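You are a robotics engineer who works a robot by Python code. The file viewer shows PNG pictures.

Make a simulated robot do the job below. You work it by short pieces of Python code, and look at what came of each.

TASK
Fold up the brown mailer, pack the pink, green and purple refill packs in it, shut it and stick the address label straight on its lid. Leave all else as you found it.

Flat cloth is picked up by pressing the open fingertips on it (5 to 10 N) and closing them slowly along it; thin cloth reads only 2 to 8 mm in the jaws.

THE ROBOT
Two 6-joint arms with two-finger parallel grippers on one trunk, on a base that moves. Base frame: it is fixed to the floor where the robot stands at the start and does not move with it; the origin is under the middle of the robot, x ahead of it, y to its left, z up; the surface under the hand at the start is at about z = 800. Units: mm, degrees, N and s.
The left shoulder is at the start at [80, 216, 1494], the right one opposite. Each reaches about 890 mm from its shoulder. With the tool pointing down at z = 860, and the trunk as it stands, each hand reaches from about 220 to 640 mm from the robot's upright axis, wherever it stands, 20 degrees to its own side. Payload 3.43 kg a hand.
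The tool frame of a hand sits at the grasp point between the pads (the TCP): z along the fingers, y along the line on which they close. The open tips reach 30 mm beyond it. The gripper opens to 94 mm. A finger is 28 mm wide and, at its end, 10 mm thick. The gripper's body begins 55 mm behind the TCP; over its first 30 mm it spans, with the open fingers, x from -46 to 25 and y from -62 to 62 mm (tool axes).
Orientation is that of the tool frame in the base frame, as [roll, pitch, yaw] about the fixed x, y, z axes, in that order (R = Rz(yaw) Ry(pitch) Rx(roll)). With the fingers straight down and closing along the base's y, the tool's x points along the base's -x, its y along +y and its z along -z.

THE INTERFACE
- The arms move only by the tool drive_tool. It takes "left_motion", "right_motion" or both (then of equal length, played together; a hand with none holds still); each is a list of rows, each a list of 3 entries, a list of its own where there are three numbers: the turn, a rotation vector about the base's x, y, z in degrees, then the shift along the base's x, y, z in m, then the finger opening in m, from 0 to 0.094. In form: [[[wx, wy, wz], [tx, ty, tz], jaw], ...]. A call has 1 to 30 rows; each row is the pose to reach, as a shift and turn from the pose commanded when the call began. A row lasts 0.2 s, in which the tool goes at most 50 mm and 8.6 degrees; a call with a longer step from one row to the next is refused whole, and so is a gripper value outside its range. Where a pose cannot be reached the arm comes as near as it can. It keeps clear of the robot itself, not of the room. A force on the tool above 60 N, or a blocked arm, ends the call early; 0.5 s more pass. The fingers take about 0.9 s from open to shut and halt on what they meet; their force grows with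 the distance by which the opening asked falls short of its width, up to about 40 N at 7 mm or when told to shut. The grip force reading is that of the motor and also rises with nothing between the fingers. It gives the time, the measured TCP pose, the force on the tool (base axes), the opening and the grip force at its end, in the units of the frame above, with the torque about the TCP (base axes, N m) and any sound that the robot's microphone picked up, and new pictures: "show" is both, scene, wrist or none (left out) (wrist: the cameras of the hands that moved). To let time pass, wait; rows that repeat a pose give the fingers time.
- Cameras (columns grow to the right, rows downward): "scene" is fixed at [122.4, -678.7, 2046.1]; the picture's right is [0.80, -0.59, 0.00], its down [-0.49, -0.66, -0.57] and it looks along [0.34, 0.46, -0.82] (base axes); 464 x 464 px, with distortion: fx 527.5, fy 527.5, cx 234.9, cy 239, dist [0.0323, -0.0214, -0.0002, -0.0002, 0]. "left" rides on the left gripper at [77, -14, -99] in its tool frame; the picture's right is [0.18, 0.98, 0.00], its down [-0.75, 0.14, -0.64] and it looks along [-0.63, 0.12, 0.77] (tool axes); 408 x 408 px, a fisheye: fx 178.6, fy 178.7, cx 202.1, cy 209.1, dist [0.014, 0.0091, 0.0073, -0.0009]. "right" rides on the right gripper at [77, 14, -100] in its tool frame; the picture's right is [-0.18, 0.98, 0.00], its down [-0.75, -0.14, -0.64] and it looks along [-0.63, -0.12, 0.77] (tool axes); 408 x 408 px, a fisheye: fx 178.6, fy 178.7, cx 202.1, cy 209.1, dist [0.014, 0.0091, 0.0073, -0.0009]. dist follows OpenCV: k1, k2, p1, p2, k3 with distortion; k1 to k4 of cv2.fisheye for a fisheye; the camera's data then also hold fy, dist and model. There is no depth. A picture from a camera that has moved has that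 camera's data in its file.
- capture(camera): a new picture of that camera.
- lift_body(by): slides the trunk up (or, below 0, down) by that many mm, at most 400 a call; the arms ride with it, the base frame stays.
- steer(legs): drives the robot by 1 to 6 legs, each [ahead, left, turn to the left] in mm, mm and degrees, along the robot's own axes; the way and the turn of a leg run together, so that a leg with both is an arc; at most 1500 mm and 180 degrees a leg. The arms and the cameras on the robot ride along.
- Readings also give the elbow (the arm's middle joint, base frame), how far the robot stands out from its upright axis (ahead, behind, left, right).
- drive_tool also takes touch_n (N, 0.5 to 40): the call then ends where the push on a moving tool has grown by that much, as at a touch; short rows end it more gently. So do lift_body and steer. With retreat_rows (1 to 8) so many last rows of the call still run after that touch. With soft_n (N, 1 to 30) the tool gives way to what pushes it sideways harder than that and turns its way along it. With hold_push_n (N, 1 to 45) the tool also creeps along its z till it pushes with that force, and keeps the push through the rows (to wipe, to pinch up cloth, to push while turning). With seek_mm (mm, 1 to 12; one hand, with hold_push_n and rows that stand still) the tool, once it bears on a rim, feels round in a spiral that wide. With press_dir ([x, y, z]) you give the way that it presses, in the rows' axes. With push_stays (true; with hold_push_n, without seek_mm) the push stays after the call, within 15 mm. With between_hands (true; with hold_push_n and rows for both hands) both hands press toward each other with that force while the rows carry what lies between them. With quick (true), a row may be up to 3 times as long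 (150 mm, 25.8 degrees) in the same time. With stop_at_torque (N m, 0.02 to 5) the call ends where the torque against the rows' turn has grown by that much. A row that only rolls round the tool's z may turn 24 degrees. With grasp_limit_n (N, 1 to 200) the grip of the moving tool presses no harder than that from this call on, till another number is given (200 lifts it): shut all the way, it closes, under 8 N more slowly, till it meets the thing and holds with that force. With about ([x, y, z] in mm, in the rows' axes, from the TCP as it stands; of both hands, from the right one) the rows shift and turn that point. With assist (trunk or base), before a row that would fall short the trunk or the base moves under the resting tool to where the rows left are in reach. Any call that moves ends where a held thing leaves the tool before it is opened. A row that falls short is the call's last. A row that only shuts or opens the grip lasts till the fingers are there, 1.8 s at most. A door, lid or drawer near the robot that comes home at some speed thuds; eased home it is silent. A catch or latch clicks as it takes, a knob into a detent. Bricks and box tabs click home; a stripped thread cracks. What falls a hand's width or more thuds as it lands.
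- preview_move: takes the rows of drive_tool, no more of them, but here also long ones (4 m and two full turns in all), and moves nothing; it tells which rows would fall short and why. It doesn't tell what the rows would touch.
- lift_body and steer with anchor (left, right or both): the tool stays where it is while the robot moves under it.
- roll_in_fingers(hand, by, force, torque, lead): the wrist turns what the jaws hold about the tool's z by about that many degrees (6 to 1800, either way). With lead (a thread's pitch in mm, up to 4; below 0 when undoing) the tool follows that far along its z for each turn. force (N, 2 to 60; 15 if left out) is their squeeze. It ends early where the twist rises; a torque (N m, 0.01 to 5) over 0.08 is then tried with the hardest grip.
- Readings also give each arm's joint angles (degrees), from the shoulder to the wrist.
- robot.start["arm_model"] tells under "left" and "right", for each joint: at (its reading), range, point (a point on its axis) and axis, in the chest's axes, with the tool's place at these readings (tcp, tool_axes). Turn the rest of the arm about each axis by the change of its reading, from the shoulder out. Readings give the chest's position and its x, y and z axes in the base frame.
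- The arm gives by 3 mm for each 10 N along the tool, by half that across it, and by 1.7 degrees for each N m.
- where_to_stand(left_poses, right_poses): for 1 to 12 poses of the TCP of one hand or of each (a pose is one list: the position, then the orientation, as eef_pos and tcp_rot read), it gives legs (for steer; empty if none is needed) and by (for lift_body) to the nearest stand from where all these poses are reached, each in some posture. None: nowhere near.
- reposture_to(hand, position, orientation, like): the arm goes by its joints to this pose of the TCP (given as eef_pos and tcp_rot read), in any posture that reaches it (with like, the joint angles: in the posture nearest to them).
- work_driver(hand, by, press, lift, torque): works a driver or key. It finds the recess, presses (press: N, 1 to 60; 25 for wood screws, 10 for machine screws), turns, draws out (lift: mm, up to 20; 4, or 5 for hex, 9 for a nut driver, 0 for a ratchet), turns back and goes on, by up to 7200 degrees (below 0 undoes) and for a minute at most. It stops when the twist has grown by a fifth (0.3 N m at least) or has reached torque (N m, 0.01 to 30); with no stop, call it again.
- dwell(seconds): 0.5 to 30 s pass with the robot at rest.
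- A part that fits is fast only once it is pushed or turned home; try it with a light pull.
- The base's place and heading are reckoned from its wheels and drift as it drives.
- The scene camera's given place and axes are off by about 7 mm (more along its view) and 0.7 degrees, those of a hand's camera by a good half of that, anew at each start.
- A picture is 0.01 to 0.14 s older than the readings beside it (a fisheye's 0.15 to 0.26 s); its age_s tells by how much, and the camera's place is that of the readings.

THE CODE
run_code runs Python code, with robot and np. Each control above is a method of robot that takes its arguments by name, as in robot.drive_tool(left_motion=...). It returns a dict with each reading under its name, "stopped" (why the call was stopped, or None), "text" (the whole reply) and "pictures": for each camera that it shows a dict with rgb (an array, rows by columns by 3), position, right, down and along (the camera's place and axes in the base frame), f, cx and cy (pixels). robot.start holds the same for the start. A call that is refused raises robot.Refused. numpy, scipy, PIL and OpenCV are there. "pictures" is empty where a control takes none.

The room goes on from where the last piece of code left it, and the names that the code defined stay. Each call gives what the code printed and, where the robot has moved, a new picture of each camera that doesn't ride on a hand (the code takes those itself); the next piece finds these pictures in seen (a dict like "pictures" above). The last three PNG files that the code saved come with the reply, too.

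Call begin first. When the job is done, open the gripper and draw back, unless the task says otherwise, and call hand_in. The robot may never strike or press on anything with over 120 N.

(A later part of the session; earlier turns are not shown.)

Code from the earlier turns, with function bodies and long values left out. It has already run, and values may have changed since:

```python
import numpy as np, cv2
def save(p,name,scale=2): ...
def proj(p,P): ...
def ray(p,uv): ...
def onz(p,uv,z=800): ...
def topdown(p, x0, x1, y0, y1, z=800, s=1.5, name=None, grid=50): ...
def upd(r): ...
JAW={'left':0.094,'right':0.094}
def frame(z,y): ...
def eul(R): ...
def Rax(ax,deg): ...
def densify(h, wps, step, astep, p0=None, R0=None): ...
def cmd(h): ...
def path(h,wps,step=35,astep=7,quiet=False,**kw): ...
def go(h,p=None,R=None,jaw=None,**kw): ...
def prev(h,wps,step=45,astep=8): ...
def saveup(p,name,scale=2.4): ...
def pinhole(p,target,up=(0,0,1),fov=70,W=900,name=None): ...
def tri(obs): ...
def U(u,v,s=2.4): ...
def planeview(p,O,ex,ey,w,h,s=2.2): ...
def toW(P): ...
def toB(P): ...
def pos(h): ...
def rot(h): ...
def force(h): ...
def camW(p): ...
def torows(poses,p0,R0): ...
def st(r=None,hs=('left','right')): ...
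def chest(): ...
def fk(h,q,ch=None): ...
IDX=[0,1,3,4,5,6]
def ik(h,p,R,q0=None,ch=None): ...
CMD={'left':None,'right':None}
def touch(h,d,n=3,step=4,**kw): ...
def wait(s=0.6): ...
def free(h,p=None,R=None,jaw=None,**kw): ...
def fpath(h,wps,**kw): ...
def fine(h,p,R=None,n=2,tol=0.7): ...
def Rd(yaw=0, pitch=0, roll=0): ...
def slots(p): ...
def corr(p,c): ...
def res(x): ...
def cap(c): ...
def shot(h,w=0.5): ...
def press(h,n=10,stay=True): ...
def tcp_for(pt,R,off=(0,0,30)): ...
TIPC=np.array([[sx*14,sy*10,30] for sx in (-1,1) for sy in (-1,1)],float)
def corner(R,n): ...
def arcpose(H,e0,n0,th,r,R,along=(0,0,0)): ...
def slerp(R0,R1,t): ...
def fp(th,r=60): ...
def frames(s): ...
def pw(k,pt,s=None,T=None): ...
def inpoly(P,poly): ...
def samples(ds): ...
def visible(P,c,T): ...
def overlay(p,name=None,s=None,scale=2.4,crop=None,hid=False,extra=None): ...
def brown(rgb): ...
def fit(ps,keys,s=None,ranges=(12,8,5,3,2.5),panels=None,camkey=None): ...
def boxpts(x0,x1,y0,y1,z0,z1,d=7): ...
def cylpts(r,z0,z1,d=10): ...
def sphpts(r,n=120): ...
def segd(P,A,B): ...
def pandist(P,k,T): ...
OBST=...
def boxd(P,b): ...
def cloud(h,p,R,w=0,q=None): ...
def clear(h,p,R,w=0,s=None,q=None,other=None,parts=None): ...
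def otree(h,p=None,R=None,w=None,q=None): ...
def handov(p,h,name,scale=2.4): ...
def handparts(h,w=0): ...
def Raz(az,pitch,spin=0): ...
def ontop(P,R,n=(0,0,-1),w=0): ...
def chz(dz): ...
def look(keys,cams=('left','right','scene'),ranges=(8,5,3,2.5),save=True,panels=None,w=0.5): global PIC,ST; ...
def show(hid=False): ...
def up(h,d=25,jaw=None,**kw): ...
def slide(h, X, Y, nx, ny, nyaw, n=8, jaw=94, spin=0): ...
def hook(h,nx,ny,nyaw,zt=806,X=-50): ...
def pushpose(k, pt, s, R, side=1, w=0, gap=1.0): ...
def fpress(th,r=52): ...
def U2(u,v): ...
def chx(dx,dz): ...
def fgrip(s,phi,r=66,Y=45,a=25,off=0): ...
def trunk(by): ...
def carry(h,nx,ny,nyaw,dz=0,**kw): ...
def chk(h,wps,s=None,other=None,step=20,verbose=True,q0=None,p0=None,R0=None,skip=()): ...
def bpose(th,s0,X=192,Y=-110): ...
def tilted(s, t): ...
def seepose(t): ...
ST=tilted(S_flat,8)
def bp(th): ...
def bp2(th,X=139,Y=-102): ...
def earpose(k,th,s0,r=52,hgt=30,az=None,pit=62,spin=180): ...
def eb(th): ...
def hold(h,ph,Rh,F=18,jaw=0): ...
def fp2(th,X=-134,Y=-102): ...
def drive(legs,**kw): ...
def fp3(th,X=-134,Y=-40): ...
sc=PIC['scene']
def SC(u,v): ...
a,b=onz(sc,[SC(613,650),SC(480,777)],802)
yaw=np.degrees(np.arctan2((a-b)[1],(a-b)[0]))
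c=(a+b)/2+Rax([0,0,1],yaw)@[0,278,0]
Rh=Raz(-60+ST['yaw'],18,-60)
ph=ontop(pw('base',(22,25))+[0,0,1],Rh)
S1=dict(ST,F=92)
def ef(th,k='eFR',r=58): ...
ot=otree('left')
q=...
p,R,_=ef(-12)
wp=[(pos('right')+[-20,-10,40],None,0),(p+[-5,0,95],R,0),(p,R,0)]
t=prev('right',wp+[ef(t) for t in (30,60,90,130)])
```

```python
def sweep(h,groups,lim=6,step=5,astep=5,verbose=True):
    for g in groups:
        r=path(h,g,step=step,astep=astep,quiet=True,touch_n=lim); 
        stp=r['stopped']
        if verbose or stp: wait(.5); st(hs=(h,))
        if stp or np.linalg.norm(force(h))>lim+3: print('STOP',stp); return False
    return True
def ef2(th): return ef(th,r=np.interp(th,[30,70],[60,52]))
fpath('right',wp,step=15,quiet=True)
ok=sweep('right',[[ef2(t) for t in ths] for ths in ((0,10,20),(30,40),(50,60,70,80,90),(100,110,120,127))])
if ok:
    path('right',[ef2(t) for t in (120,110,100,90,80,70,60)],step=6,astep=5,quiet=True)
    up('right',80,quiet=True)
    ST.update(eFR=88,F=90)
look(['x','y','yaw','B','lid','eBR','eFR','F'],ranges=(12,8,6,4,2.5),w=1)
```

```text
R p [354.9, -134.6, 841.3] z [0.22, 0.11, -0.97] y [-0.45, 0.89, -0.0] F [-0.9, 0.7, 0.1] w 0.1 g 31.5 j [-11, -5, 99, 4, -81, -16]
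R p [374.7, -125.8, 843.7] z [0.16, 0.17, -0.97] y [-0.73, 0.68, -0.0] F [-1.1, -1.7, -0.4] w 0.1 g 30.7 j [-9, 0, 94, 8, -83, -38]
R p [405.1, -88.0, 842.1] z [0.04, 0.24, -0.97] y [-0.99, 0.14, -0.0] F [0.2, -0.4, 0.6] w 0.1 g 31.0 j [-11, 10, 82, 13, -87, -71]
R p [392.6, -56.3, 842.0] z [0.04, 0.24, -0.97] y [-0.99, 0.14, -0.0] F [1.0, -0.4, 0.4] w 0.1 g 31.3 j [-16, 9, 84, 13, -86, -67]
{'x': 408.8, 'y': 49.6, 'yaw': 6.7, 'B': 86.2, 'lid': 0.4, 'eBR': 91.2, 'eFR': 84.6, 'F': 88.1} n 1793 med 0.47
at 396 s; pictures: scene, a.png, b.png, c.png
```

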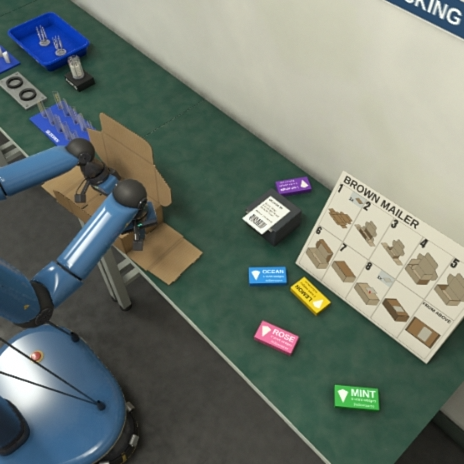

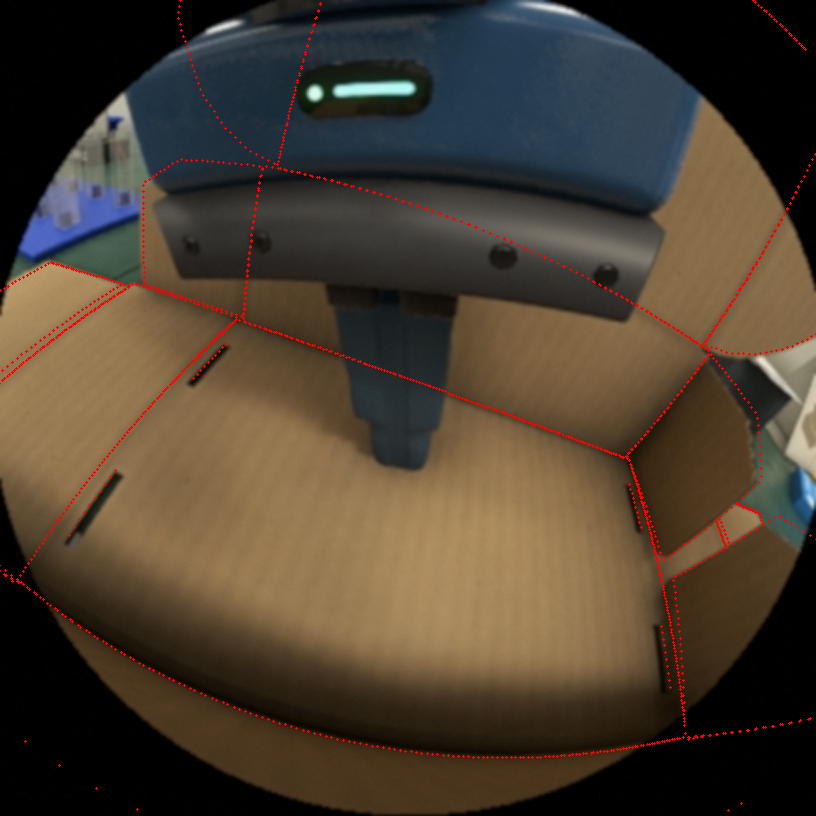

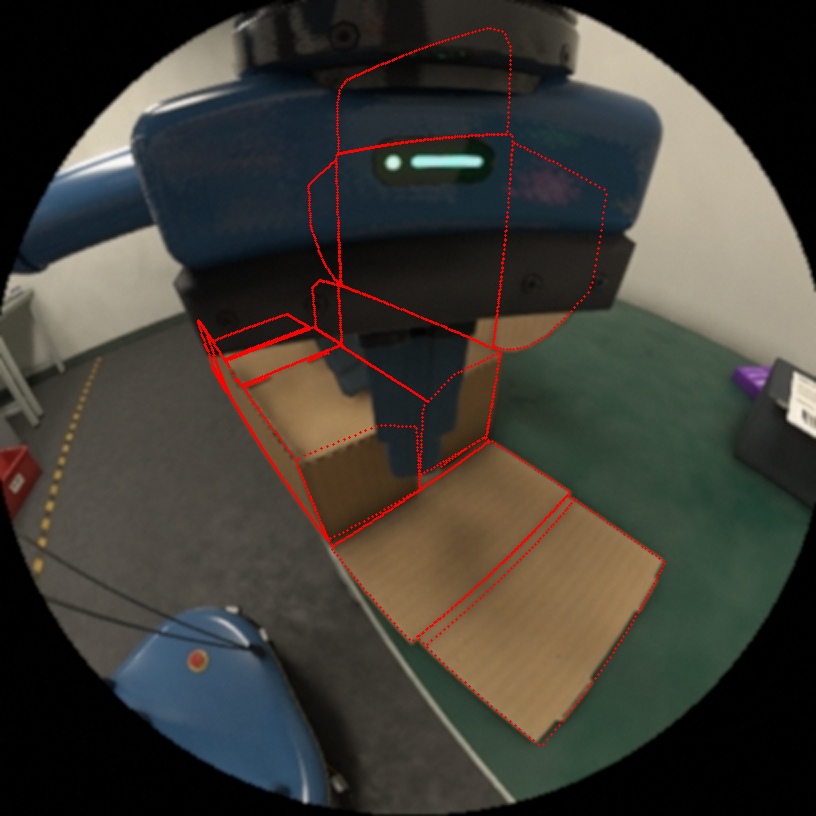

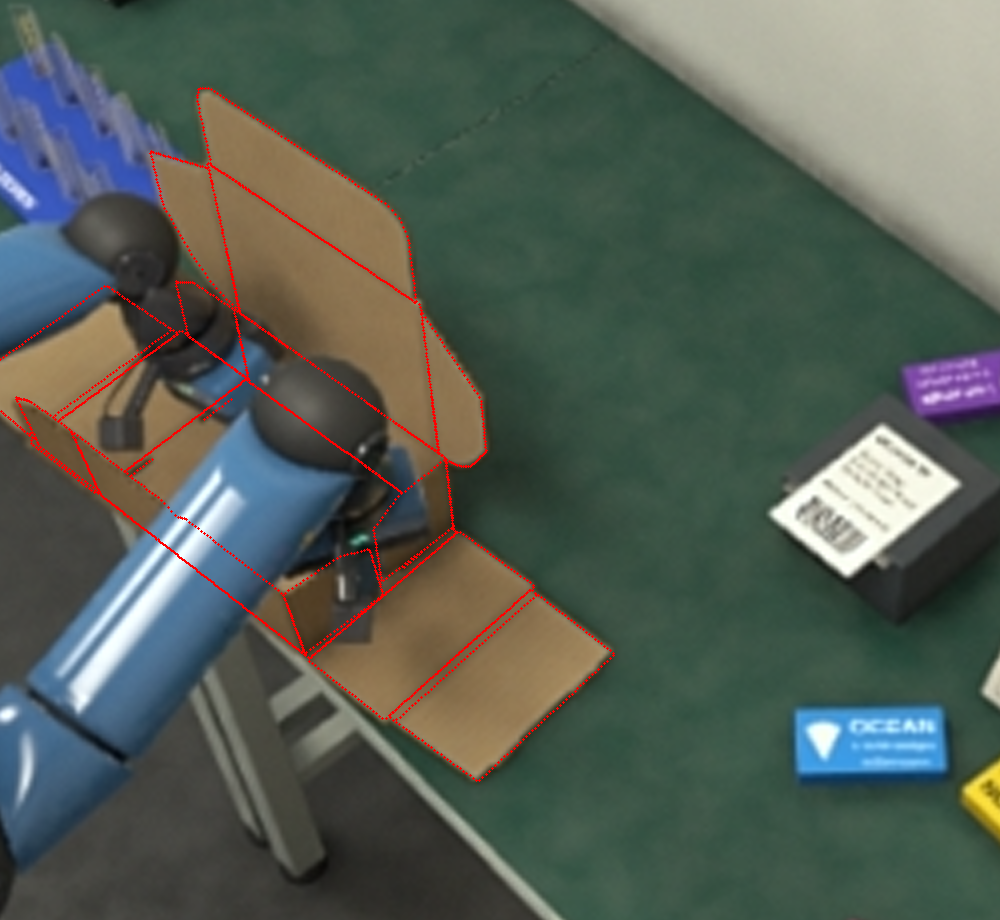

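```python
def jaw(h,w,n=3,**kw):
    r=upd(robot.drive_tool(**{h+'_motion':[[[0,0,0],[0,0,0],w/1000]]*n},**kw)); JAW[h]=w/1000; return r
fpath('left',[(pos('left')+[0,0,40],None,0),(pos('left')+[-15,20,115],None,0),([390,200,960],Rd(0,10),0)],step=15,quiet=True)
def wallgrip(h,Y,hgt=72,sg=1,lean=12):
    T=frames(ST)['F']; e=-T[:3,0]; n=T[:3,2]; yy=T[:3,1]
    R=frame(-e*np.cos(np.radians(lean))+sg*yy*np.sin(np.radians(lean)),-n*sg)
    return pw('F',(-73.5-hgt,Y)),R
p,R=wallgrip('right',-45); print(np.round(R,2))
wp=[(p+[0,0,65],R,36),(p,R,36)]
chk('right',wp,other=otree('left')); t=prev('right',wp); print(t)
fpath('right',wp[:1],step=15); free('right',p,R,36,step=8,touch_n=4)
jaw('right',0,4); st(hs=('right',)); wait(1); st(hs=('right',))
```

```text
[[ 0.12 -0.99 -0.01]
 [-0.97 -0.12  0.21]
 [-0.21 -0.02 -0.98]]
right ikerr 0.0 {'body': ('F', 44), 'cam': ('F', 67), 'fing': ('F', 15), 'arm': ('T', 127)} qmin [-26, 5, 94, 11, -106, -70] qmax [-11, 7, 104, 12, -95, -57]
every row is in reach
R p [337.5, -4.2, 941.5] z [-0.01, 0.21, -0.98] y [-0.99, -0.12, -0.01] F [-0.3, -0.5, -0.1] w 36.0 g 0.2 j [-26, 6, 105, 12, -106, -67]
R p [340.3, -2.8, 875.3] z [-0.0, 0.2, -0.98] y [-0.99, -0.12, -0.02] F [-0.7, 1.2, -1.3] w 36.0 g 0.0 j [-26, 5, 94, 11, -95, -69]
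R p [341.3, -2.3, 874.7] z [-0.01, 0.2, -0.98] y [-0.99, -0.11, -0.02] F [0.5, 0.0, 0.0] w 6.4 g 40.2 j [-26, 5, 94, 11, -95, -69]
R p [341.4, -2.3, 874.8] z [-0.01, 0.2, -0.98] y [-0.99, -0.12, -0.02] F [-0.4, -0.0, 0.5] w 6.4 g 40.3 j [-26, 5, 94, 11, -95, -69]
at 408 s; pictures: scene
```

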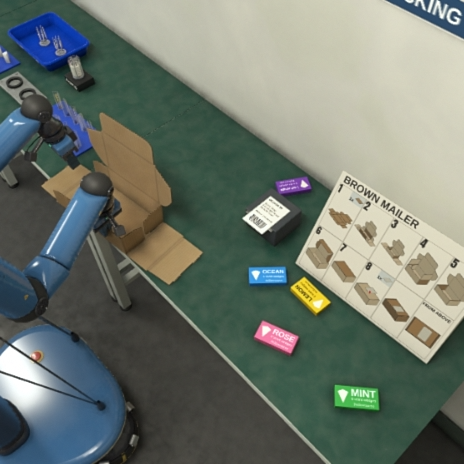

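```python
CMD['right']=None
carry('right',388,-10,0,touch_n=8)
jaw('right',30,3); up('right',75,quiet=True)
free('right',[340,-130,960],Raz(30,20,0),0,step=20,quiet=True)
free('left',[360,170,950],Raz(-30,20,0),0,step=20,quiet=True)
look(['x','y','yaw','B','lid','eBR','eFR','F','eFL','eBL','WR'],ranges=(12,8,6,4,2.5),w=1)
```

```text
R p [314.6, -54.6, 875.0] z [0.02, 0.2, -0.98] y [-1.0, -0.01, -0.02] F [0.1, 1.1, 0.7] w 6.4 g 40.2 j [-21, -2, 103, 11, -95, -68]
{'x': 387.9, 'y': -10.5, 'yaw': 0.5, 'B': 84.7, 'lid': 0.3, 'eBR': 92.9, 'eFR': 86.0, 'F': 88.2, 'eFL': -1.5, 'eBL': 0.2, 'WR': 10.7} n 2483 med 0.32
at 418 s; pictures: scene, a.png, b.png, c.png
```

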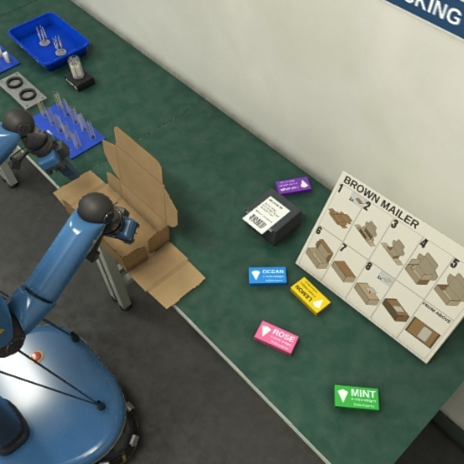

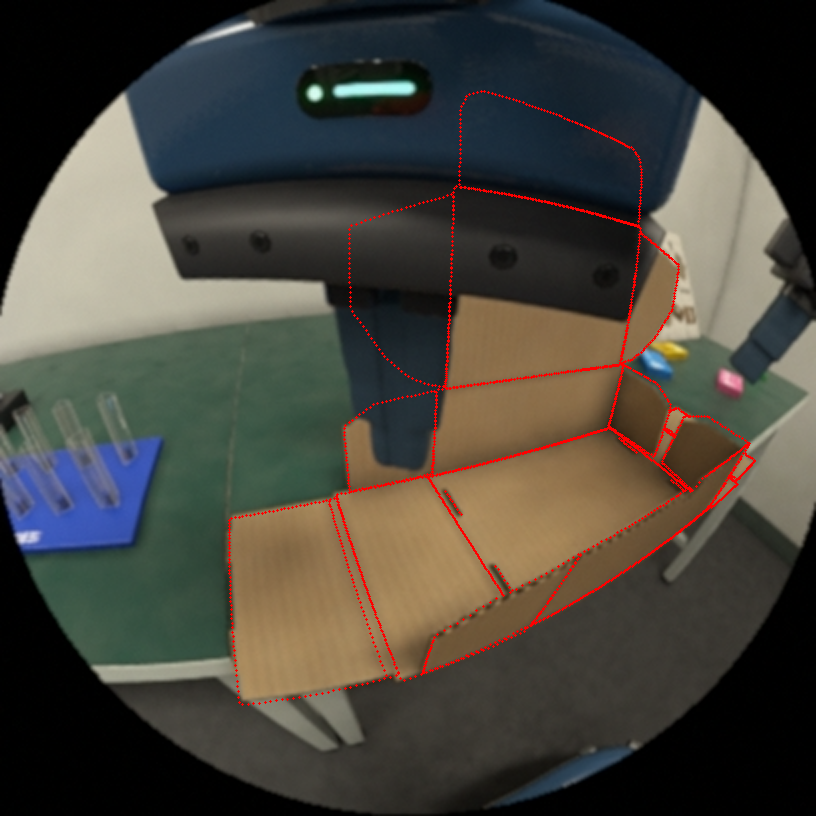

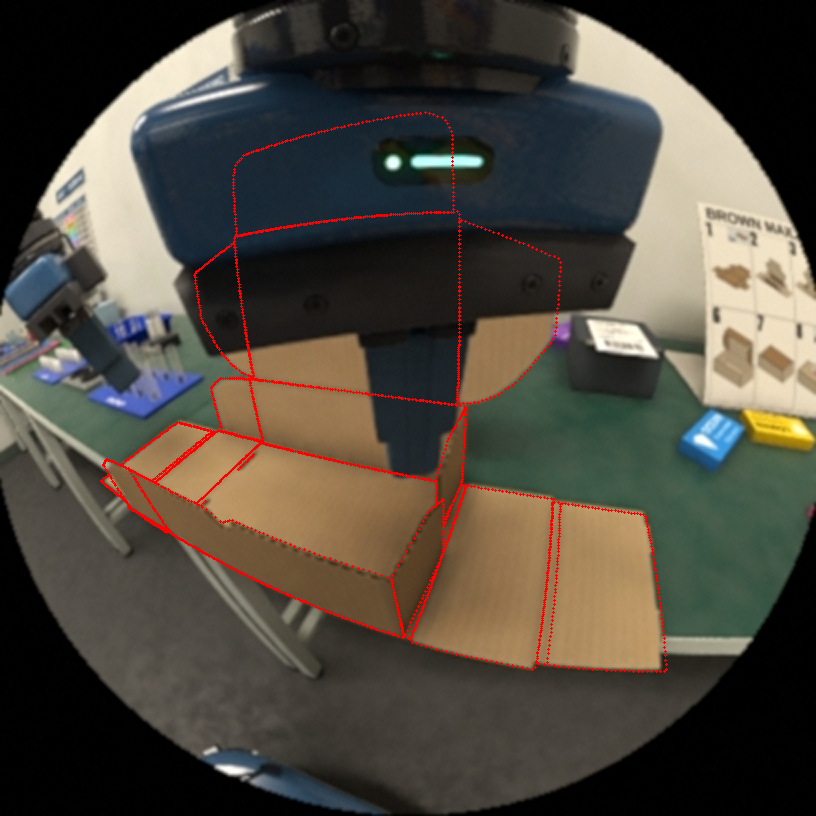

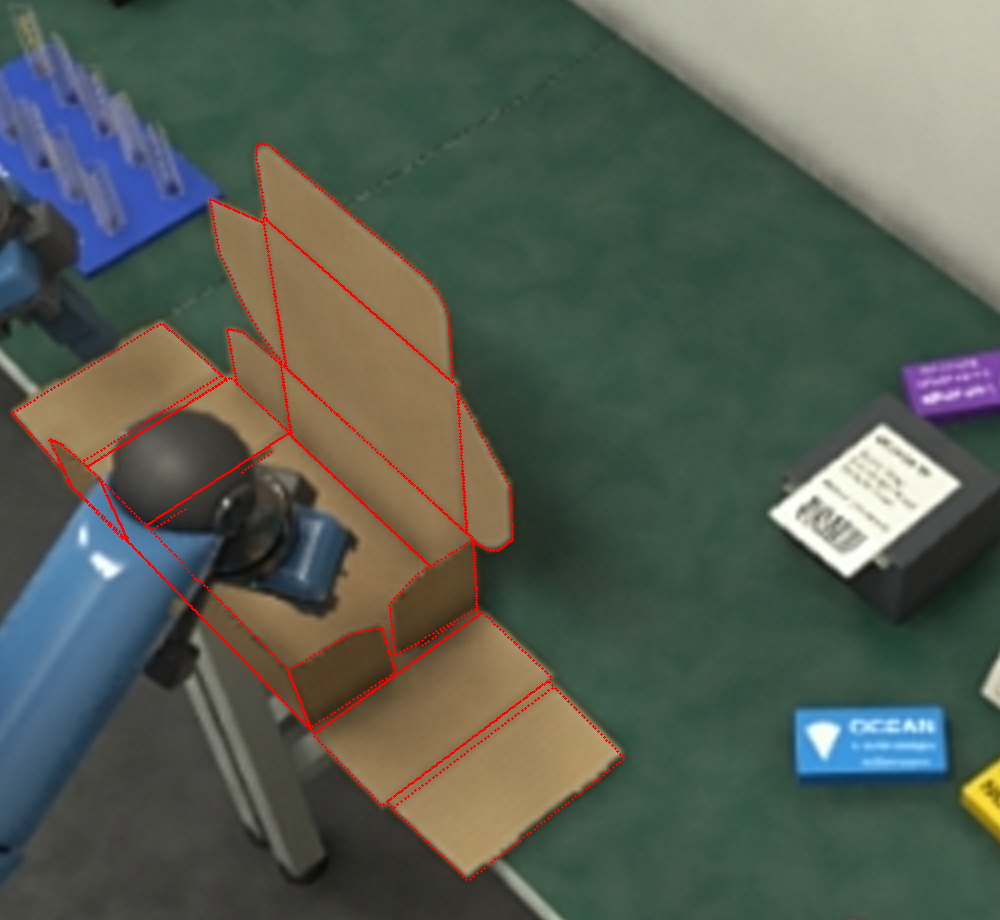

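```python
S1=dict(ST,B=88)
RhR=Raz(60,18,60); phR=ontop(pw('base',(20,-25))+[0,0,1],RhR)
def ebl(th,sp):
    p,R,j=earpose('eBL',th,S1,r=55,az=-np.interp(th,[0,40,100],[93,93,80]),pit=62,spin=180+sp*np.interp(th,[30,80],[1,0])); p[2]=ontop([0,0,810],R)[2]; return (p,R,j)
for sp in (15,-15):
    R=ebl(0,sp)[1]; c=TIPC@R.T; i=np.argmax(-c[:,0]); print(sp,c[i,2]-c[:,2].min())
for dz in (-75,-140):
    qh,e=ik('right',phR,RhR,ch=chx(-88,dz)); print(np.round(qh[IDX]),round(e,1),clear('right',phR,RhR,q=qh))
    ot=otree('right',phR,RhR,0,qh); q=np.array([15,15,0,60,60,-100,70.])
    for th in (-18,0,30,90,130):
        p,R,_=ebl(th,15); q,e=ik('left',p,R,q,chx(-88,dz)); print(dz,th,np.round(p),np.round(q[IDX]),round(e,1),clear('left',p,R,s=dict(S1,eBL=th),other=ot))
st()
```

```text
15 23.88013272966167
-15 4.570473057186337
[-18.   9.  81.  12. -77.  16.] 0.0 {'body': ('eBR', 11), 'cam': ('F', 22), 'fing': ('base', 1), 'arm': ('lid', 59)}
-75 -18 [494. 185. 838.] [ 16.  42.  12.  56. -82.  35.] 23.0 {'body': ('sleeves', 8), 'cam': ('WL', 51), 'fing': ('eBL', 0)}
-75 0 [477. 188. 838.] [ 17.  41.  12.  56. -84.  34.] 15.8 {'body': ('sleeves', 8), 'cam': ('WL', 51), 'fing': ('eBL', 1)}
-75 30 [450. 181. 838.] [ 17.  39.  12.  56. -86.  33.] 2.5 {'body': ('sleeves', 9), 'cam': ('WL', 44), 'fing': ('eBL', 1)}
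-75 90 [409. 137. 836.] [ 15.  39.   2.  66. -82.  43.] 31.8 {'body': ('IL', 20), 'cam': ('WL', 30), 'fing': ('eBL', 1)}
-75 130 [404.  98. 836.] [ 11.  38.   2.  71. -79.  43.] 40.6 {'body': ('eFL', 19), 'cam': ('WL', 37), 'fing': ('eBL', 1)}
[-18.   9.  93.  12. -89.  19.] 0.0 {'body': ('eBR', 11), 'cam': ('F', 22), 'fing': ('base', 1), 'arm': ('T', 65)}
-140 -18 [494. 185. 838.] [ 16.  38.  28.  57. -95.  46.] 0.0 {'body': ('sleeves', 8), 'cam': ('WL', 51), 'fing': ('eBL', 0)}
-140 0 [477. 188. 838.] [ 17.  33.  39.  57. -98.  49.] 0.0 {'body': ('sleeves', 8), 'cam': ('WL', 51), 'fing': ('eBL', 1)}
-140 30 [450. 181. 838.] [  17.   25.   52.   58. -101.   54.] 0.0 {'body': ('sleeves', 9), 'cam': ('WL', 44), 'fing': ('eBL', 1)}
-140 90 [409. 137. 836.] [ 14.   9.  75.  62. -93.  82.] 0.0 {'body': ('IL', 20), 'cam': ('WL', 30), 'fing': ('eBL', 1)}
-140 130 [404.  98. 836.] [  9.   5.  80.  62. -86.  86.] 0.0 {'body': ('eFL', 19), 'cam': ('WL', 37), 'fing': ('eBL', 1)}
L p [359.5, 169.4, 949.2] z [0.3, -0.17, -0.94] y [0.5, 0.86, 0.01] F [-0.7, -0.4, -1.1] w 0.2 g 29.1 j [-2, -6, 119, 9, -94, -26]
R p [340.7, -129.4, 960.2] z [0.3, 0.17, -0.94] y [-0.5, 0.87, -0.0] F [-0.3, 0.2, -0.2] w 0.1 g 30.8 j [-10, -8, 122, 6, -96, -18]
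at 418 s; pictures: none, as the robot has not moved
```

```python
def ebl(th,sp=-18):
    p,R,j=earpose('eBL',th,S1,r=55,az=-np.interp(th,[0,40,100],[93,93,80]),pit=53,spin=180+sp*np.interp(th,[30,80],[1,0])); p[2]=ontop([0,0,810],R)[2]; return (p,R,j)
free('left',[370,200,930],Raz(-45,35,0),0,quiet=True)
fpath('right',[(phR+[-10,-10,100],RhR,0),(phR+[0,0,40],RhR,0)],step=15,quiet=True)
trunk(-65)
hold('right',phR,RhR)
ot=otree('right')
for th in (-18,0,30,90,130):
    p,R,_=ebl(th); print(th,clear('left',p,R,s=dict(S1,eBL=th),other=ot))
p,R,_=ebl(-18)
for sp in (90,-90):
    wp=[([400,215,930],Raz(-60,45,sp),0),([450,235,900],Raz(-75,52,180-np.sign(sp)*15),0),(p+[0,35,25],Raz(-85,53,162),0),(p,R,0)]
    chk('left',wp,other=ot); print(prev('left',wp))
```

```text
L p [371.0, 200.1, 931.4] z [0.4, -0.41, -0.82] y [0.71, 0.71, -0.0] F [-0.5, 0.2, -1.0] w 0.2 g 28.9 j [13, -5, 122, 29, -96, -50]
R p [414.3, -33.7, 877.5] z [0.16, 0.27, -0.95] y [-0.01, 0.96, 0.27] F [-0.1, -0.7, -0.4] w 0.1 g 31.1 j [-18, 10, 99, 12, -95, 21]
chest [ -89.   -2. 1354.]
R p [416.7, -33.1, 834.2] z [0.16, 0.27, -0.95] y [-0.02, 0.96, 0.27] F [-2.5, -0.9, 15.1] w 0.1 g 31.3 j [-18, 9, 92, 12, -88, 19]
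-18 {'body': ('table', 39), 'cam': ('WL', 55), 'fing': ('eBL', 0)}
0 {'body': ('table', 39), 'cam': ('WL', 41), 'fing': ('eBL', 0)}
30 {'body': ('IL', 37), 'cam': ('WL', 25), 'fing': ('eBL', 1)}
90 {'body': ('eFL', 33), 'cam': ('WL', 27), 'fing': ('eBL', 1)}
130 {'body': ('WL', 11), 'cam': ('WL', 33), 'fing': ('eBL', 1)}
left ikerr 229.0 {'body': ('sleeves', 29), 'cam': ('WL', 46), 'fing': ('table', 10), 'arm': ('eFL', 5)} qmin [-15, -9, 84, -24, -99, -172] qmax [21, 7, 121, 46, -16, -58]
left hand would fall short: row 16, 17, 18, 19, 20, 21, 22, 23, 24 (row 16: joint 6 at its end (1 is at the shoulder); short by 8.0 mm and 10.0 degrees; another posture of the arm reaches the last pose; with assist the robot looks for a place from which the rows are in reach)
left ikerr 0.0 {'body': ('sleeves', 29), 'cam': ('WL', 46), 'fing': ('table', 10), 'arm': ('sleeves', 41)} qmin [13, -4, 47, 30, -102, -42] qmax [23, 32, 120, 53, -95, 97]
every row is in reach
at 431 s; pictures: scene
```

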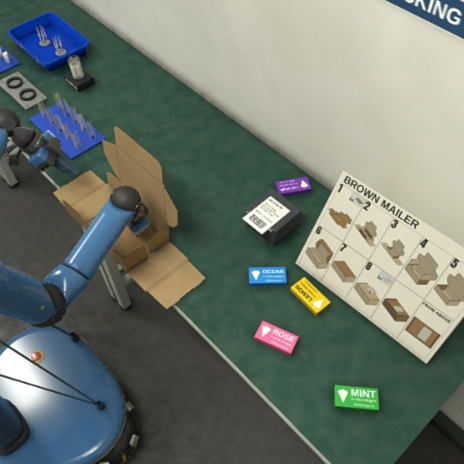

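```python
fpath('left',wp[:3],step=20,quiet=True); free('left',p,R,0,step=8,touch_n=4)
ok=sweep('left',[[ebl(t) for t in ths] for ths in ((-5,5,15),(25,35,45),(60,70,80,90),(100,110,120,129))])
if ok:
    path('left',[ebl(t) for t in (120,110,100,90,80,70,60)],step=6,astep=5,quiet=True)
    ST.update(eBL=88)
look(['x','y','yaw','B','lid','eBR','eFR','F','eBL'],ranges=(12,8,6,4,2.5),w=1)
```

```text
L p [494.5, 169.5, 838.7] z [-0.03, -0.8, -0.6] y [-0.96, -0.15, 0.24] F [-0.0, -0.2, -1.0] w 0.2 g 29.2 j [13, 31, 47, 51, -95, 89]
L p [462.6, 173.7, 840.7] z [-0.03, -0.8, -0.6] y [-0.96, -0.15, 0.24] F [1.0, -0.7, 1.1] w 0.2 g 28.7 j [14, 24, 59, 51, -99, 92]
L p [432.8, 175.2, 840.6] z [-0.01, -0.8, -0.6] y [-0.98, -0.11, 0.17] F [1.5, 0.6, 2.0] w 0.2 g 29.9 j [15, 18, 68, 51, -101, 89]
L p [410.5, 136.0, 838.7] z [0.12, -0.79, -0.6] y [-0.99, -0.15, -0.0] F [0.4, 1.3, -0.1] w 0.2 g 29.5 j [12, 8, 82, 53, -92, 88]
L p [402.6, 97.5, 838.2] z [0.16, -0.79, -0.6] y [-0.98, -0.19, -0.01] F [-0.2, 1.8, 0.5] w 0.2 g 28.8 j [6, 5, 86, 53, -86, 93]
{'x': 389.3, 'y': -10.3, 'yaw': 0.3, 'B': 90.7, 'lid': -2.6, 'eBR': 92.4, 'eFR': 86.1, 'F': 88.1, 'eBL': 90.1} n 1849 med 0.49
at 455 s; pictures: scene, a.png, b.png, c.png
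```

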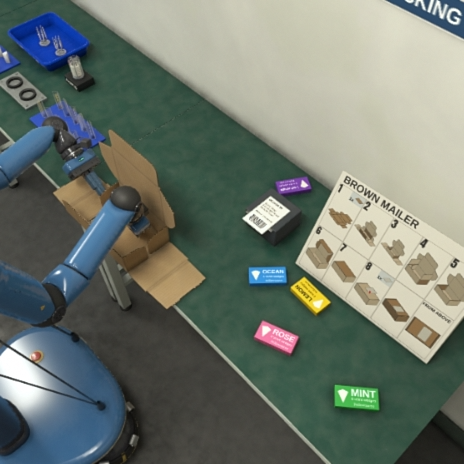

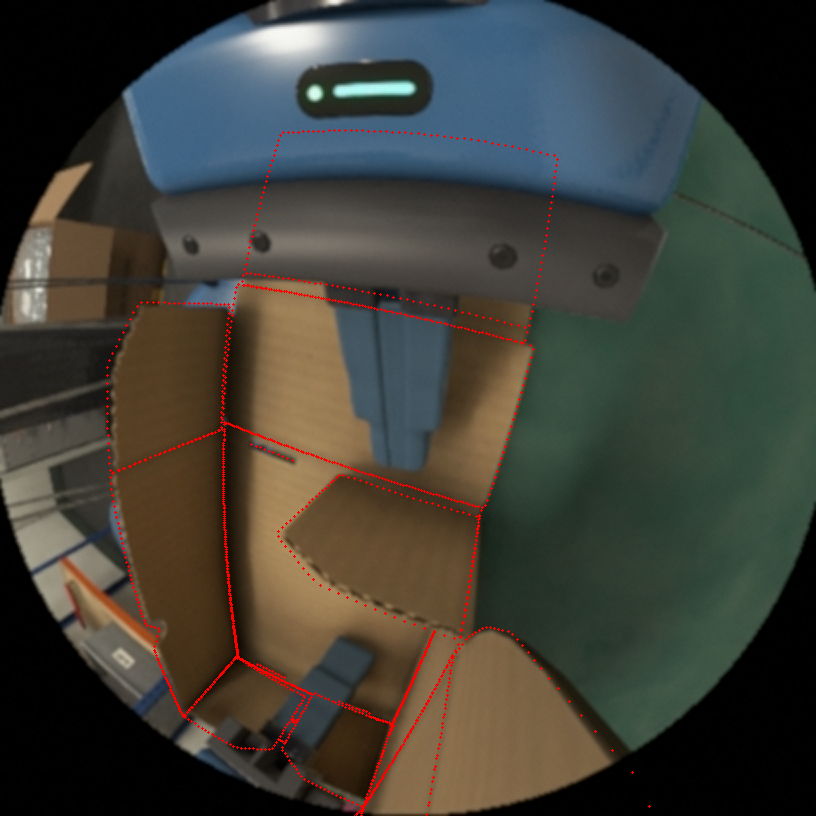

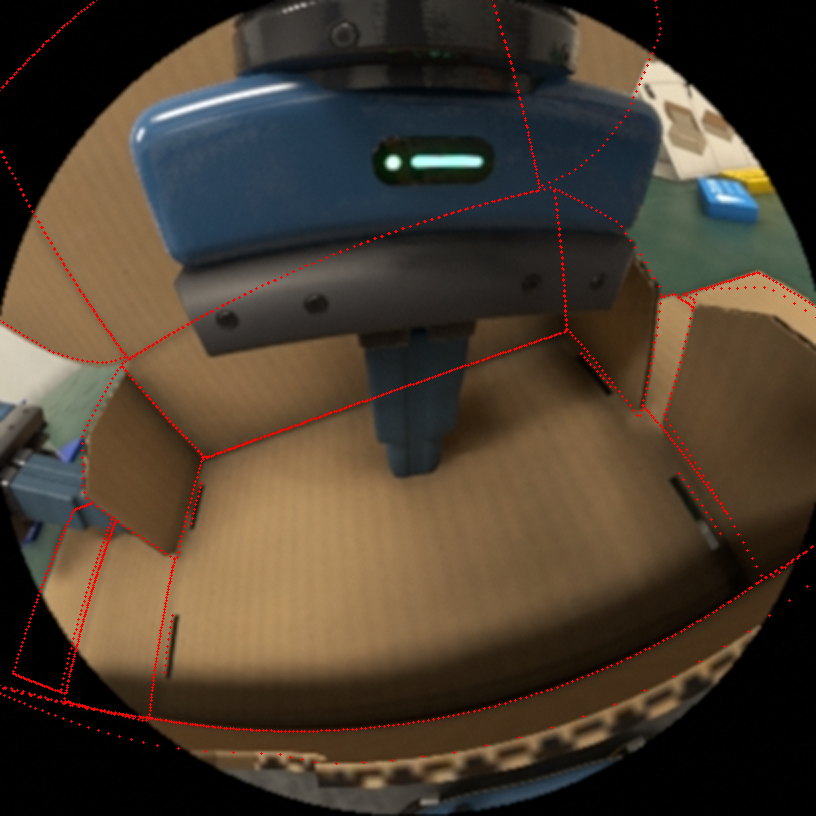

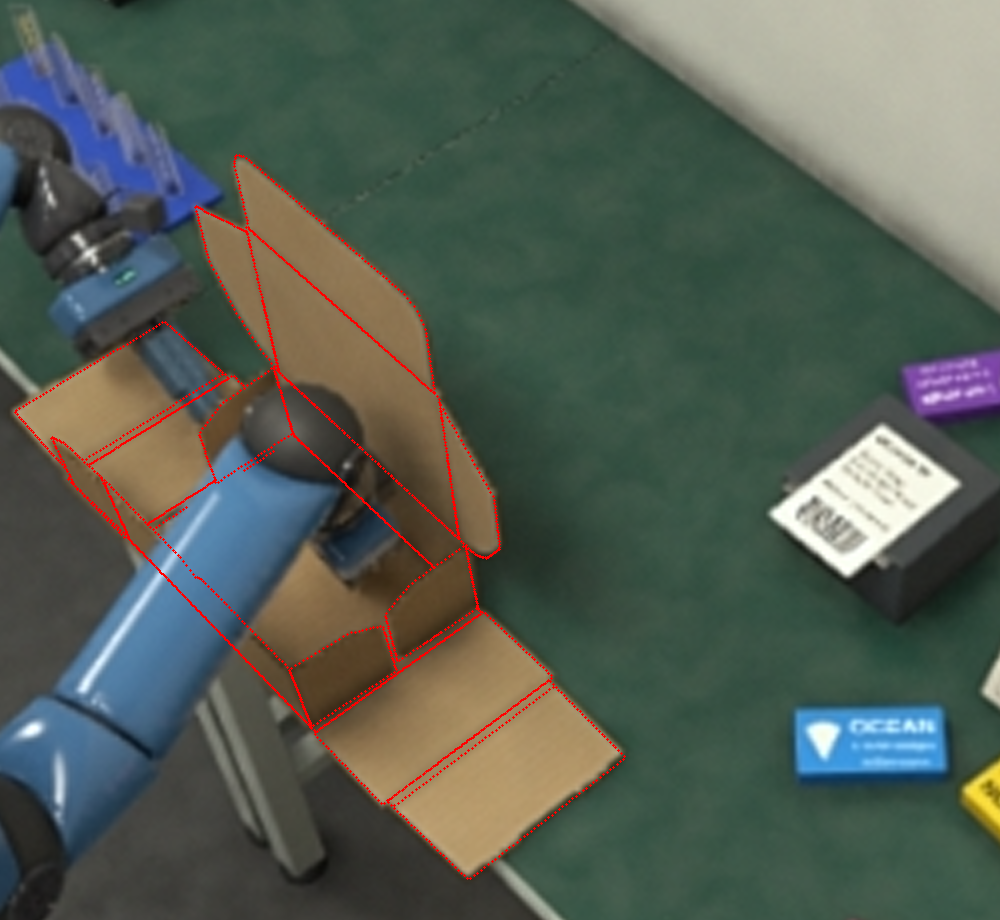

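```python
S1=dict(ST,F=90)
def efl(th): return ef(th,'eFL',r=np.interp(th,[30,70],[60,52]))
ot=otree('right'); q=None
for th in (-15,30,90,130):
    p,R,_=efl(th); print(th,clear('left',p,R,s=dict(S1,eFL=th),other=ot))
p,R,_=efl(-15)
wp=[(pos('left')+[-10,40,50],Raz(-75,50,165),0),([370,215,930],Raz(-55,35,-90),0),(p+[-5,10,95],Raz(-20,20,0),0),(p,R,0)]
chk('left',wp,other=ot); t=prev('left',wp+[efl(t) for t in (30,60,90,130)]); print(t)
if t.startswith('every'):
    fpath('left',wp[:3],step=20,quiet=True); free('left',p,R,0,step=10,touch_n=4)
    ok=sweep('left',[[efl(t) for t in ths] for ths in ((0,10,20),(30,40),(50,60,70,80,90),(100,110,120,130))])
    if ok:
        path('left',[efl(t) for t in (120,110,100,90,80,70,60)],step=6,astep=5,quiet=True)
        free('left',[350,200,930],Raz(-45,25,0),0,step=15,quiet=True)
        ST.update(eFL=88)
    look(['x','y','yaw','B','lid','eBR','eFR','F','eBL','eFL'],ranges=(12,8,6,4,2.5),w=1)
```

```text
-15 {'body': ('eFL', 29), 'cam': ('eFL', 112), 'fing': ('eFL', 1)}
30 {'body': ('F', 23), 'cam': ('eFL', 108), 'fing': ('eFL', 1)}
90 {'body': ('F', 19), 'cam': ('IL', 96), 'fing': ('eFL', 1)}
130 {'body': ('F', 12), 'cam': ('F', 68), 'fing': ('eFL', 0)}
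left ikerr 0.0 {'body': ('eFL', 34), 'cam': ('WL', 21), 'fing': ('eFL', 14), 'arm': ('sleeves', 62)} qmin [-13, -18, 79, -1, -105, -11] qmax [20, 12, 138, 52, -90, 110]
every row is in reach
L p [275.9, 154.1, 841.1] z [0.24, -0.04, -0.97] y [0.17, 0.98, -0.0] F [0.3, 0.9, -0.6] w 0.2 g 28.9 j [-13, -18, 122, 0, -90, 3]
L p [314.0, 165.9, 840.5] z [0.23, -0.08, -0.97] y [0.34, 0.94, 0.0] F [-1.1, 0.5, 0.4] w 0.2 g 28.7 j [-7, -12, 117, 3, -92, -12]
L p [335.1, 159.5, 842.4] z [0.19, -0.16, -0.97] y [0.64, 0.77, -0.0] F [-0.5, 0.7, 0.1] w 0.2 g 28.9 j [-4, -7, 113, 8, -94, -34]
L p [369.6, 127.3, 842.2] z [0.07, -0.23, -0.97] y [0.96, 0.27, 0.0] F [-0.9, 1.1, -1.6] w 0.2 g 29.0 j [-6, 2, 102, 13, -99, -65]
L p [359.7, 92.1, 840.7] z [0.07, -0.23, -0.97] y [0.96, 0.27, 0.0] F [0.5, 0.1, 0.2] w 0.2 g 29.0 j [-12, 2, 103, 12, -98, -60]
{'x': 389.7, 'y': -9.7, 'yaw': 0.3, 'B': 89.9, 'lid': -1.6, 'eBR': 91.8, 'eFR': 85.6, 'F': 88.5, 'eBL': 86.8, 'eFL': 84.3} n 1991 med 0.4
at 482 s; pictures: scene, a.png, b.png, c.png
```

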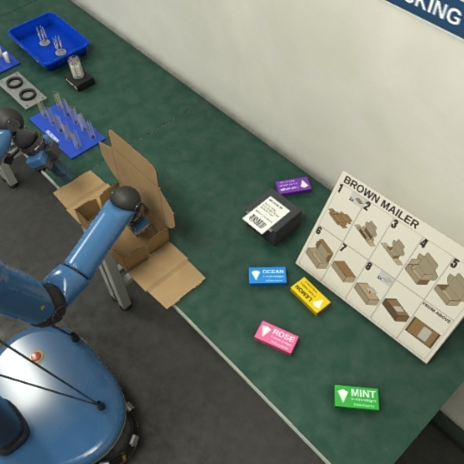

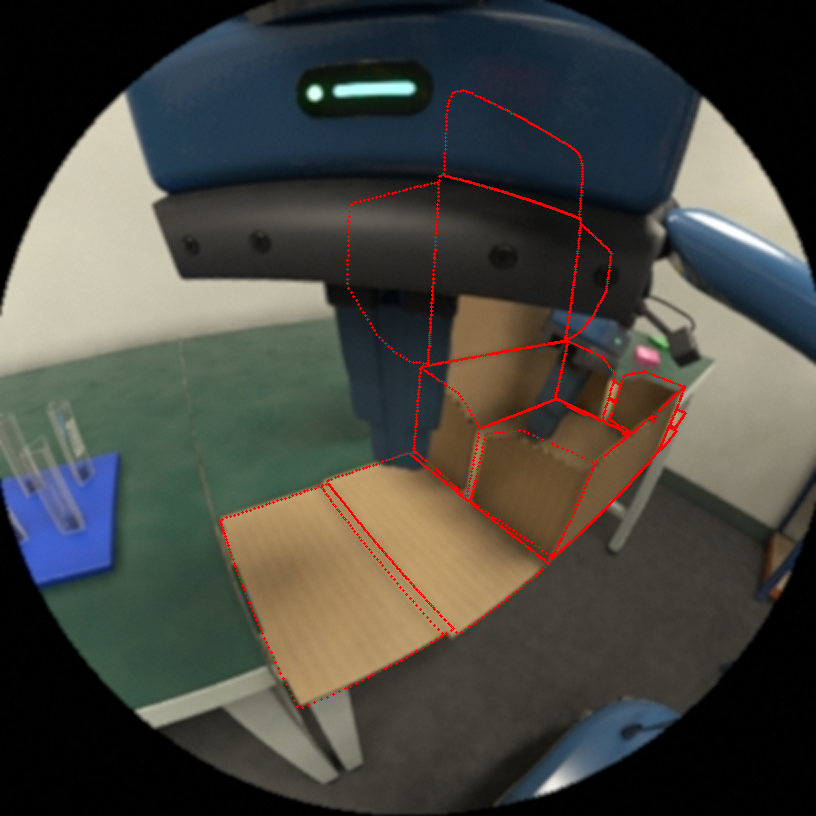

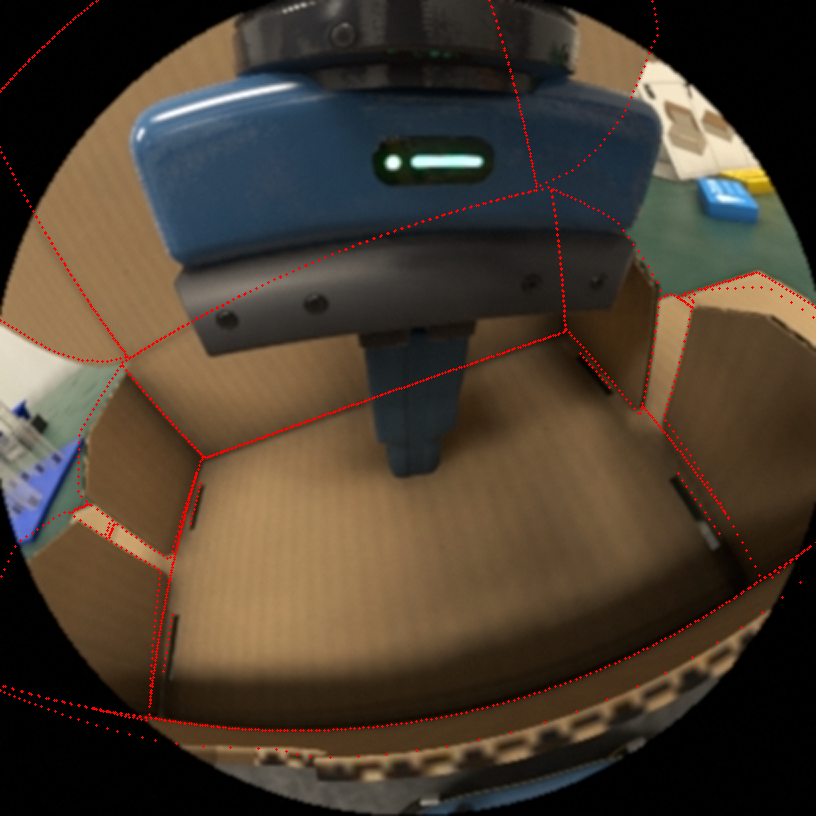

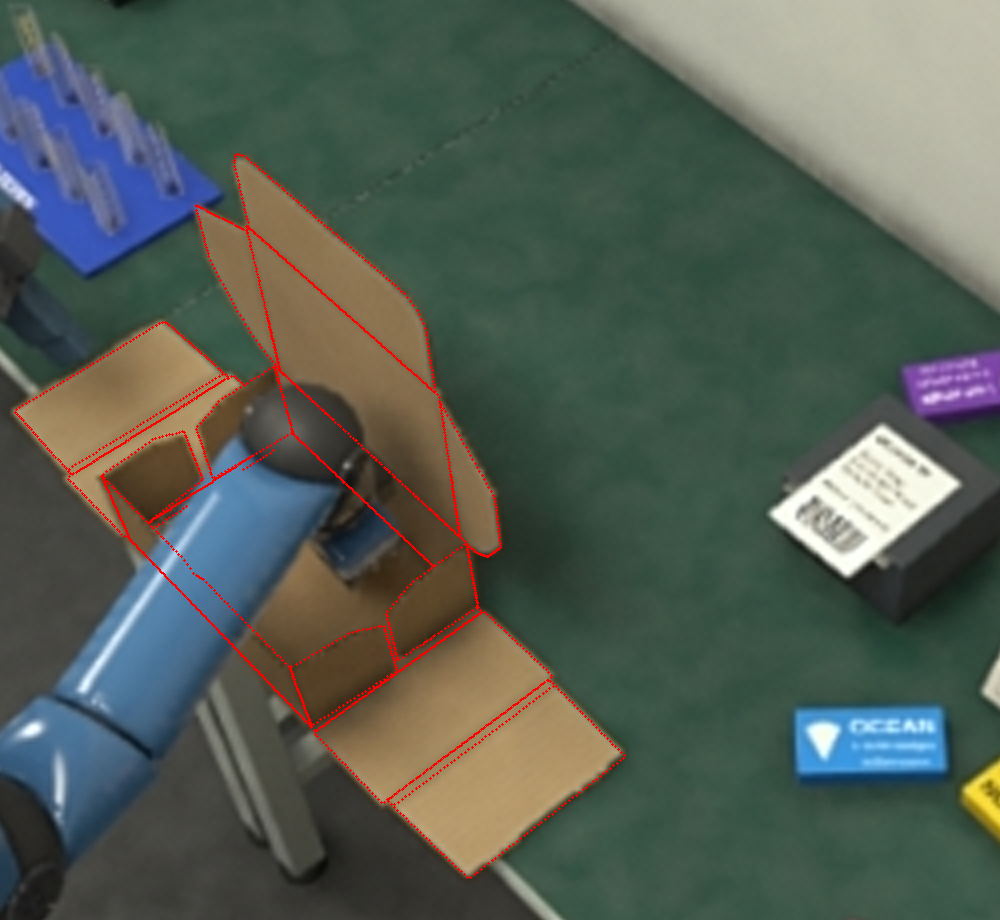

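```python
up('right',20,quiet=True)
phR=ontop(pw('base',(18,-38))+[0,0,1],RhR)
hold('right',phR,RhR,22)
S1=dict(ST)
def sidepose(th,side='L',r=62,X=None):
    sg=1 if side=='L' else -1; s=dict(S1); s['S'+side]=th
    X=np.interp(th,[10,40],[-52,-40]) if X is None else X
    R=Raz(-sg*np.interp(th,[0,40,90],[20,35,55])+s['yaw'],np.interp(th,[0,40,90],[62,58,45]),0)
    p=pushpose('S'+side,(X,sg*(116+r)),s,R)
    return (p,R,0)
ot=otree('right'); q=None
for th in (-25,-10,0,10,25,40,60,90):
    p,R,_=sidepose(th); q,e=ik('left',p,R,q); print(th,np.round(p),np.round(q[IDX]),round(e,1),clear('left',p,R,s=dict(S1,SL=max(th,0)),other=ot), round(boxd(cloud('left',p,R)['fing'],OBST['table']).min()))
```

```text
R p [417.8, -46.6, 835.5] z [0.16, 0.27, -0.95] y [-0.02, 0.96, 0.27] F [-3.5, -1.5, 21.9] w 0.1 g 31.2 j [-16, 9, 93, 13, -88, 18]
-25 [302. 164. 779.] [  3. -29.  99.  65. -23. -74.] 0.0 {'body': ('IL', 38), 'cam': ('SL', 119), 'fing': ('SL', 12)} 13
-10 [303. 170. 794.] [  6. -30. 102.  62. -26. -72.] 0.0 {'body': ('IL', 44), 'cam': ('SL', 116), 'fing': ('SL', 1)} 12
0 [305. 179. 805.] [  9. -30. 104.  60. -30. -71.] 0.0 {'body': ('IL', 47), 'cam': ('IL', 112), 'fing': ('SL', 1)} 10
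10 [310. 187. 816.] [ 15. -29. 106.  59. -40. -73.] 0.0 {'body': ('IL', 32), 'cam': ('IL', 108), 'fing': ('SL', 0)} 11
25 [319. 187. 832.] [ 18. -26. 109.  56. -50. -72.] 0.0 {'body': ('IL', 10), 'cam': ('IL', 101), 'fing': ('IL', 0)} 10
40 [328. 181. 847.] [ 18. -23. 111.  53. -58. -70.] 0.0 {'body': ('IL', 6), 'cam': ('IL', 94), 'fing': ('SL', 0)} 19
60 [333. 167. 864.] [ 16. -20. 114.  47. -68. -66.] 0.0 {'body': ('IL', 5), 'cam': ('IL', 98), 'fing': ('SL', 0)} 35
90 [340. 138. 877.] [  9. -13. 115.  40. -81. -62.] 0.0 {'body': ('IL', 33), 'cam': ('table', 105), 'fing': ('SL', 1)} 46
at 490 s; pictures: scene
```

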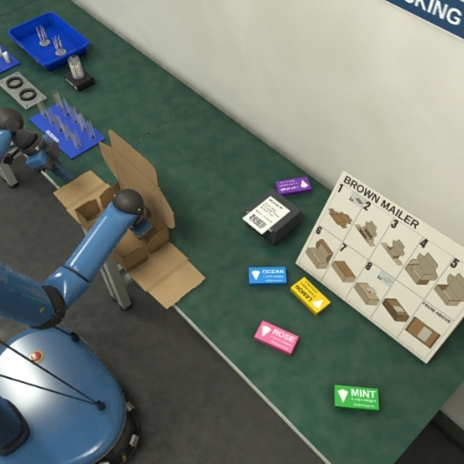

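```python
p,R,_=sidepose(-28); p[1]=172
wp=[([300,185,920],Raz(-25,45,0),0),([265,178,860],R,0),(p+[-35,3,0],R,0),(p,R,0)]
chk('left',wp,other=ot); t=prev('left',wp+[sidepose(t) for t in (0,25,40,60,90)]); print(t)
if t.startswith('every'):
    fpath('left',wp[:3],step=20,quiet=True); free('left',p,R,0,step=8,touch_n=4)
    ok=sweep('left',[[sidepose(t) for t in ths] for ths in ((-10,0,10),(20,30,40),(50,60,70),(80,88))],lim=8)
    ST.update(SL=86)
    look(['x','y','yaw','B','lid','F','SL','IL'],ranges=(12,8,6,4,2.5),w=.5); st()
```

```text
left ikerr 0.0 {'body': ('IL', 37), 'cam': ('SL', 122), 'fing': ('SL', 13), 'arm': ('IL', 156)} qmin [7, -39, 98, 22, -96, -87] qmax [12, -10, 133, 73, -25, -36]
every row is in reach
L p [301.6, 171.7, 775.9] z [0.83, -0.3, -0.47] y [0.33, 0.94, 0.0] F [0.4, 0.0, -0.3] w 0.2 g 28.7 j [7, -29, 98, 68, -25, -79]
L p [310.1, 188.6, 816.4] z [0.8, -0.35, -0.49] y [0.4, 0.92, -0.0] F [-2.0, -0.5, -1.8] w 0.2 g 29.2 j [16, -29, 106, 59, -41, -74]
L p [328.3, 184.0, 842.5] z [0.7, -0.48, -0.53] y [0.56, 0.83, -0.0] F [-0.7, 0.8, -1.0] w 0.2 g 29.3 j [19, -24, 110, 54, -57, -72]
STOP stopped in row 9 (left hand): the force on the tool changed by as much as was asked; the commanded pose now lies on the row's line, as far along as the tool got
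{'x': 395.7, 'y': -8.5, 'yaw': -2.2, 'B': 90.0, 'lid': -2.3, 'F': 90.0, 'SL': 96.8, 'IL': -115.5} n 1713 med 0.5
L p [328.3, 184.0, 842.5] z [0.7, -0.48, -0.53] y [0.56, 0.83, -0.0] F [-0.9, 0.1, -0.3] w 0.2 g 28.9 j [19, -24, 110, 54, -57, -72]
R p [419.2, -43.9, 835.2] z [0.17, 0.28, -0.95] y [-0.02, 0.96, 0.28] F [-1.2, -0.5, 4.7] w 0.1 g 30.6 j [-16, 9, 93, 12, -87, 18]
at 502 s; pictures: scene, a.png, b.png, c.png
```

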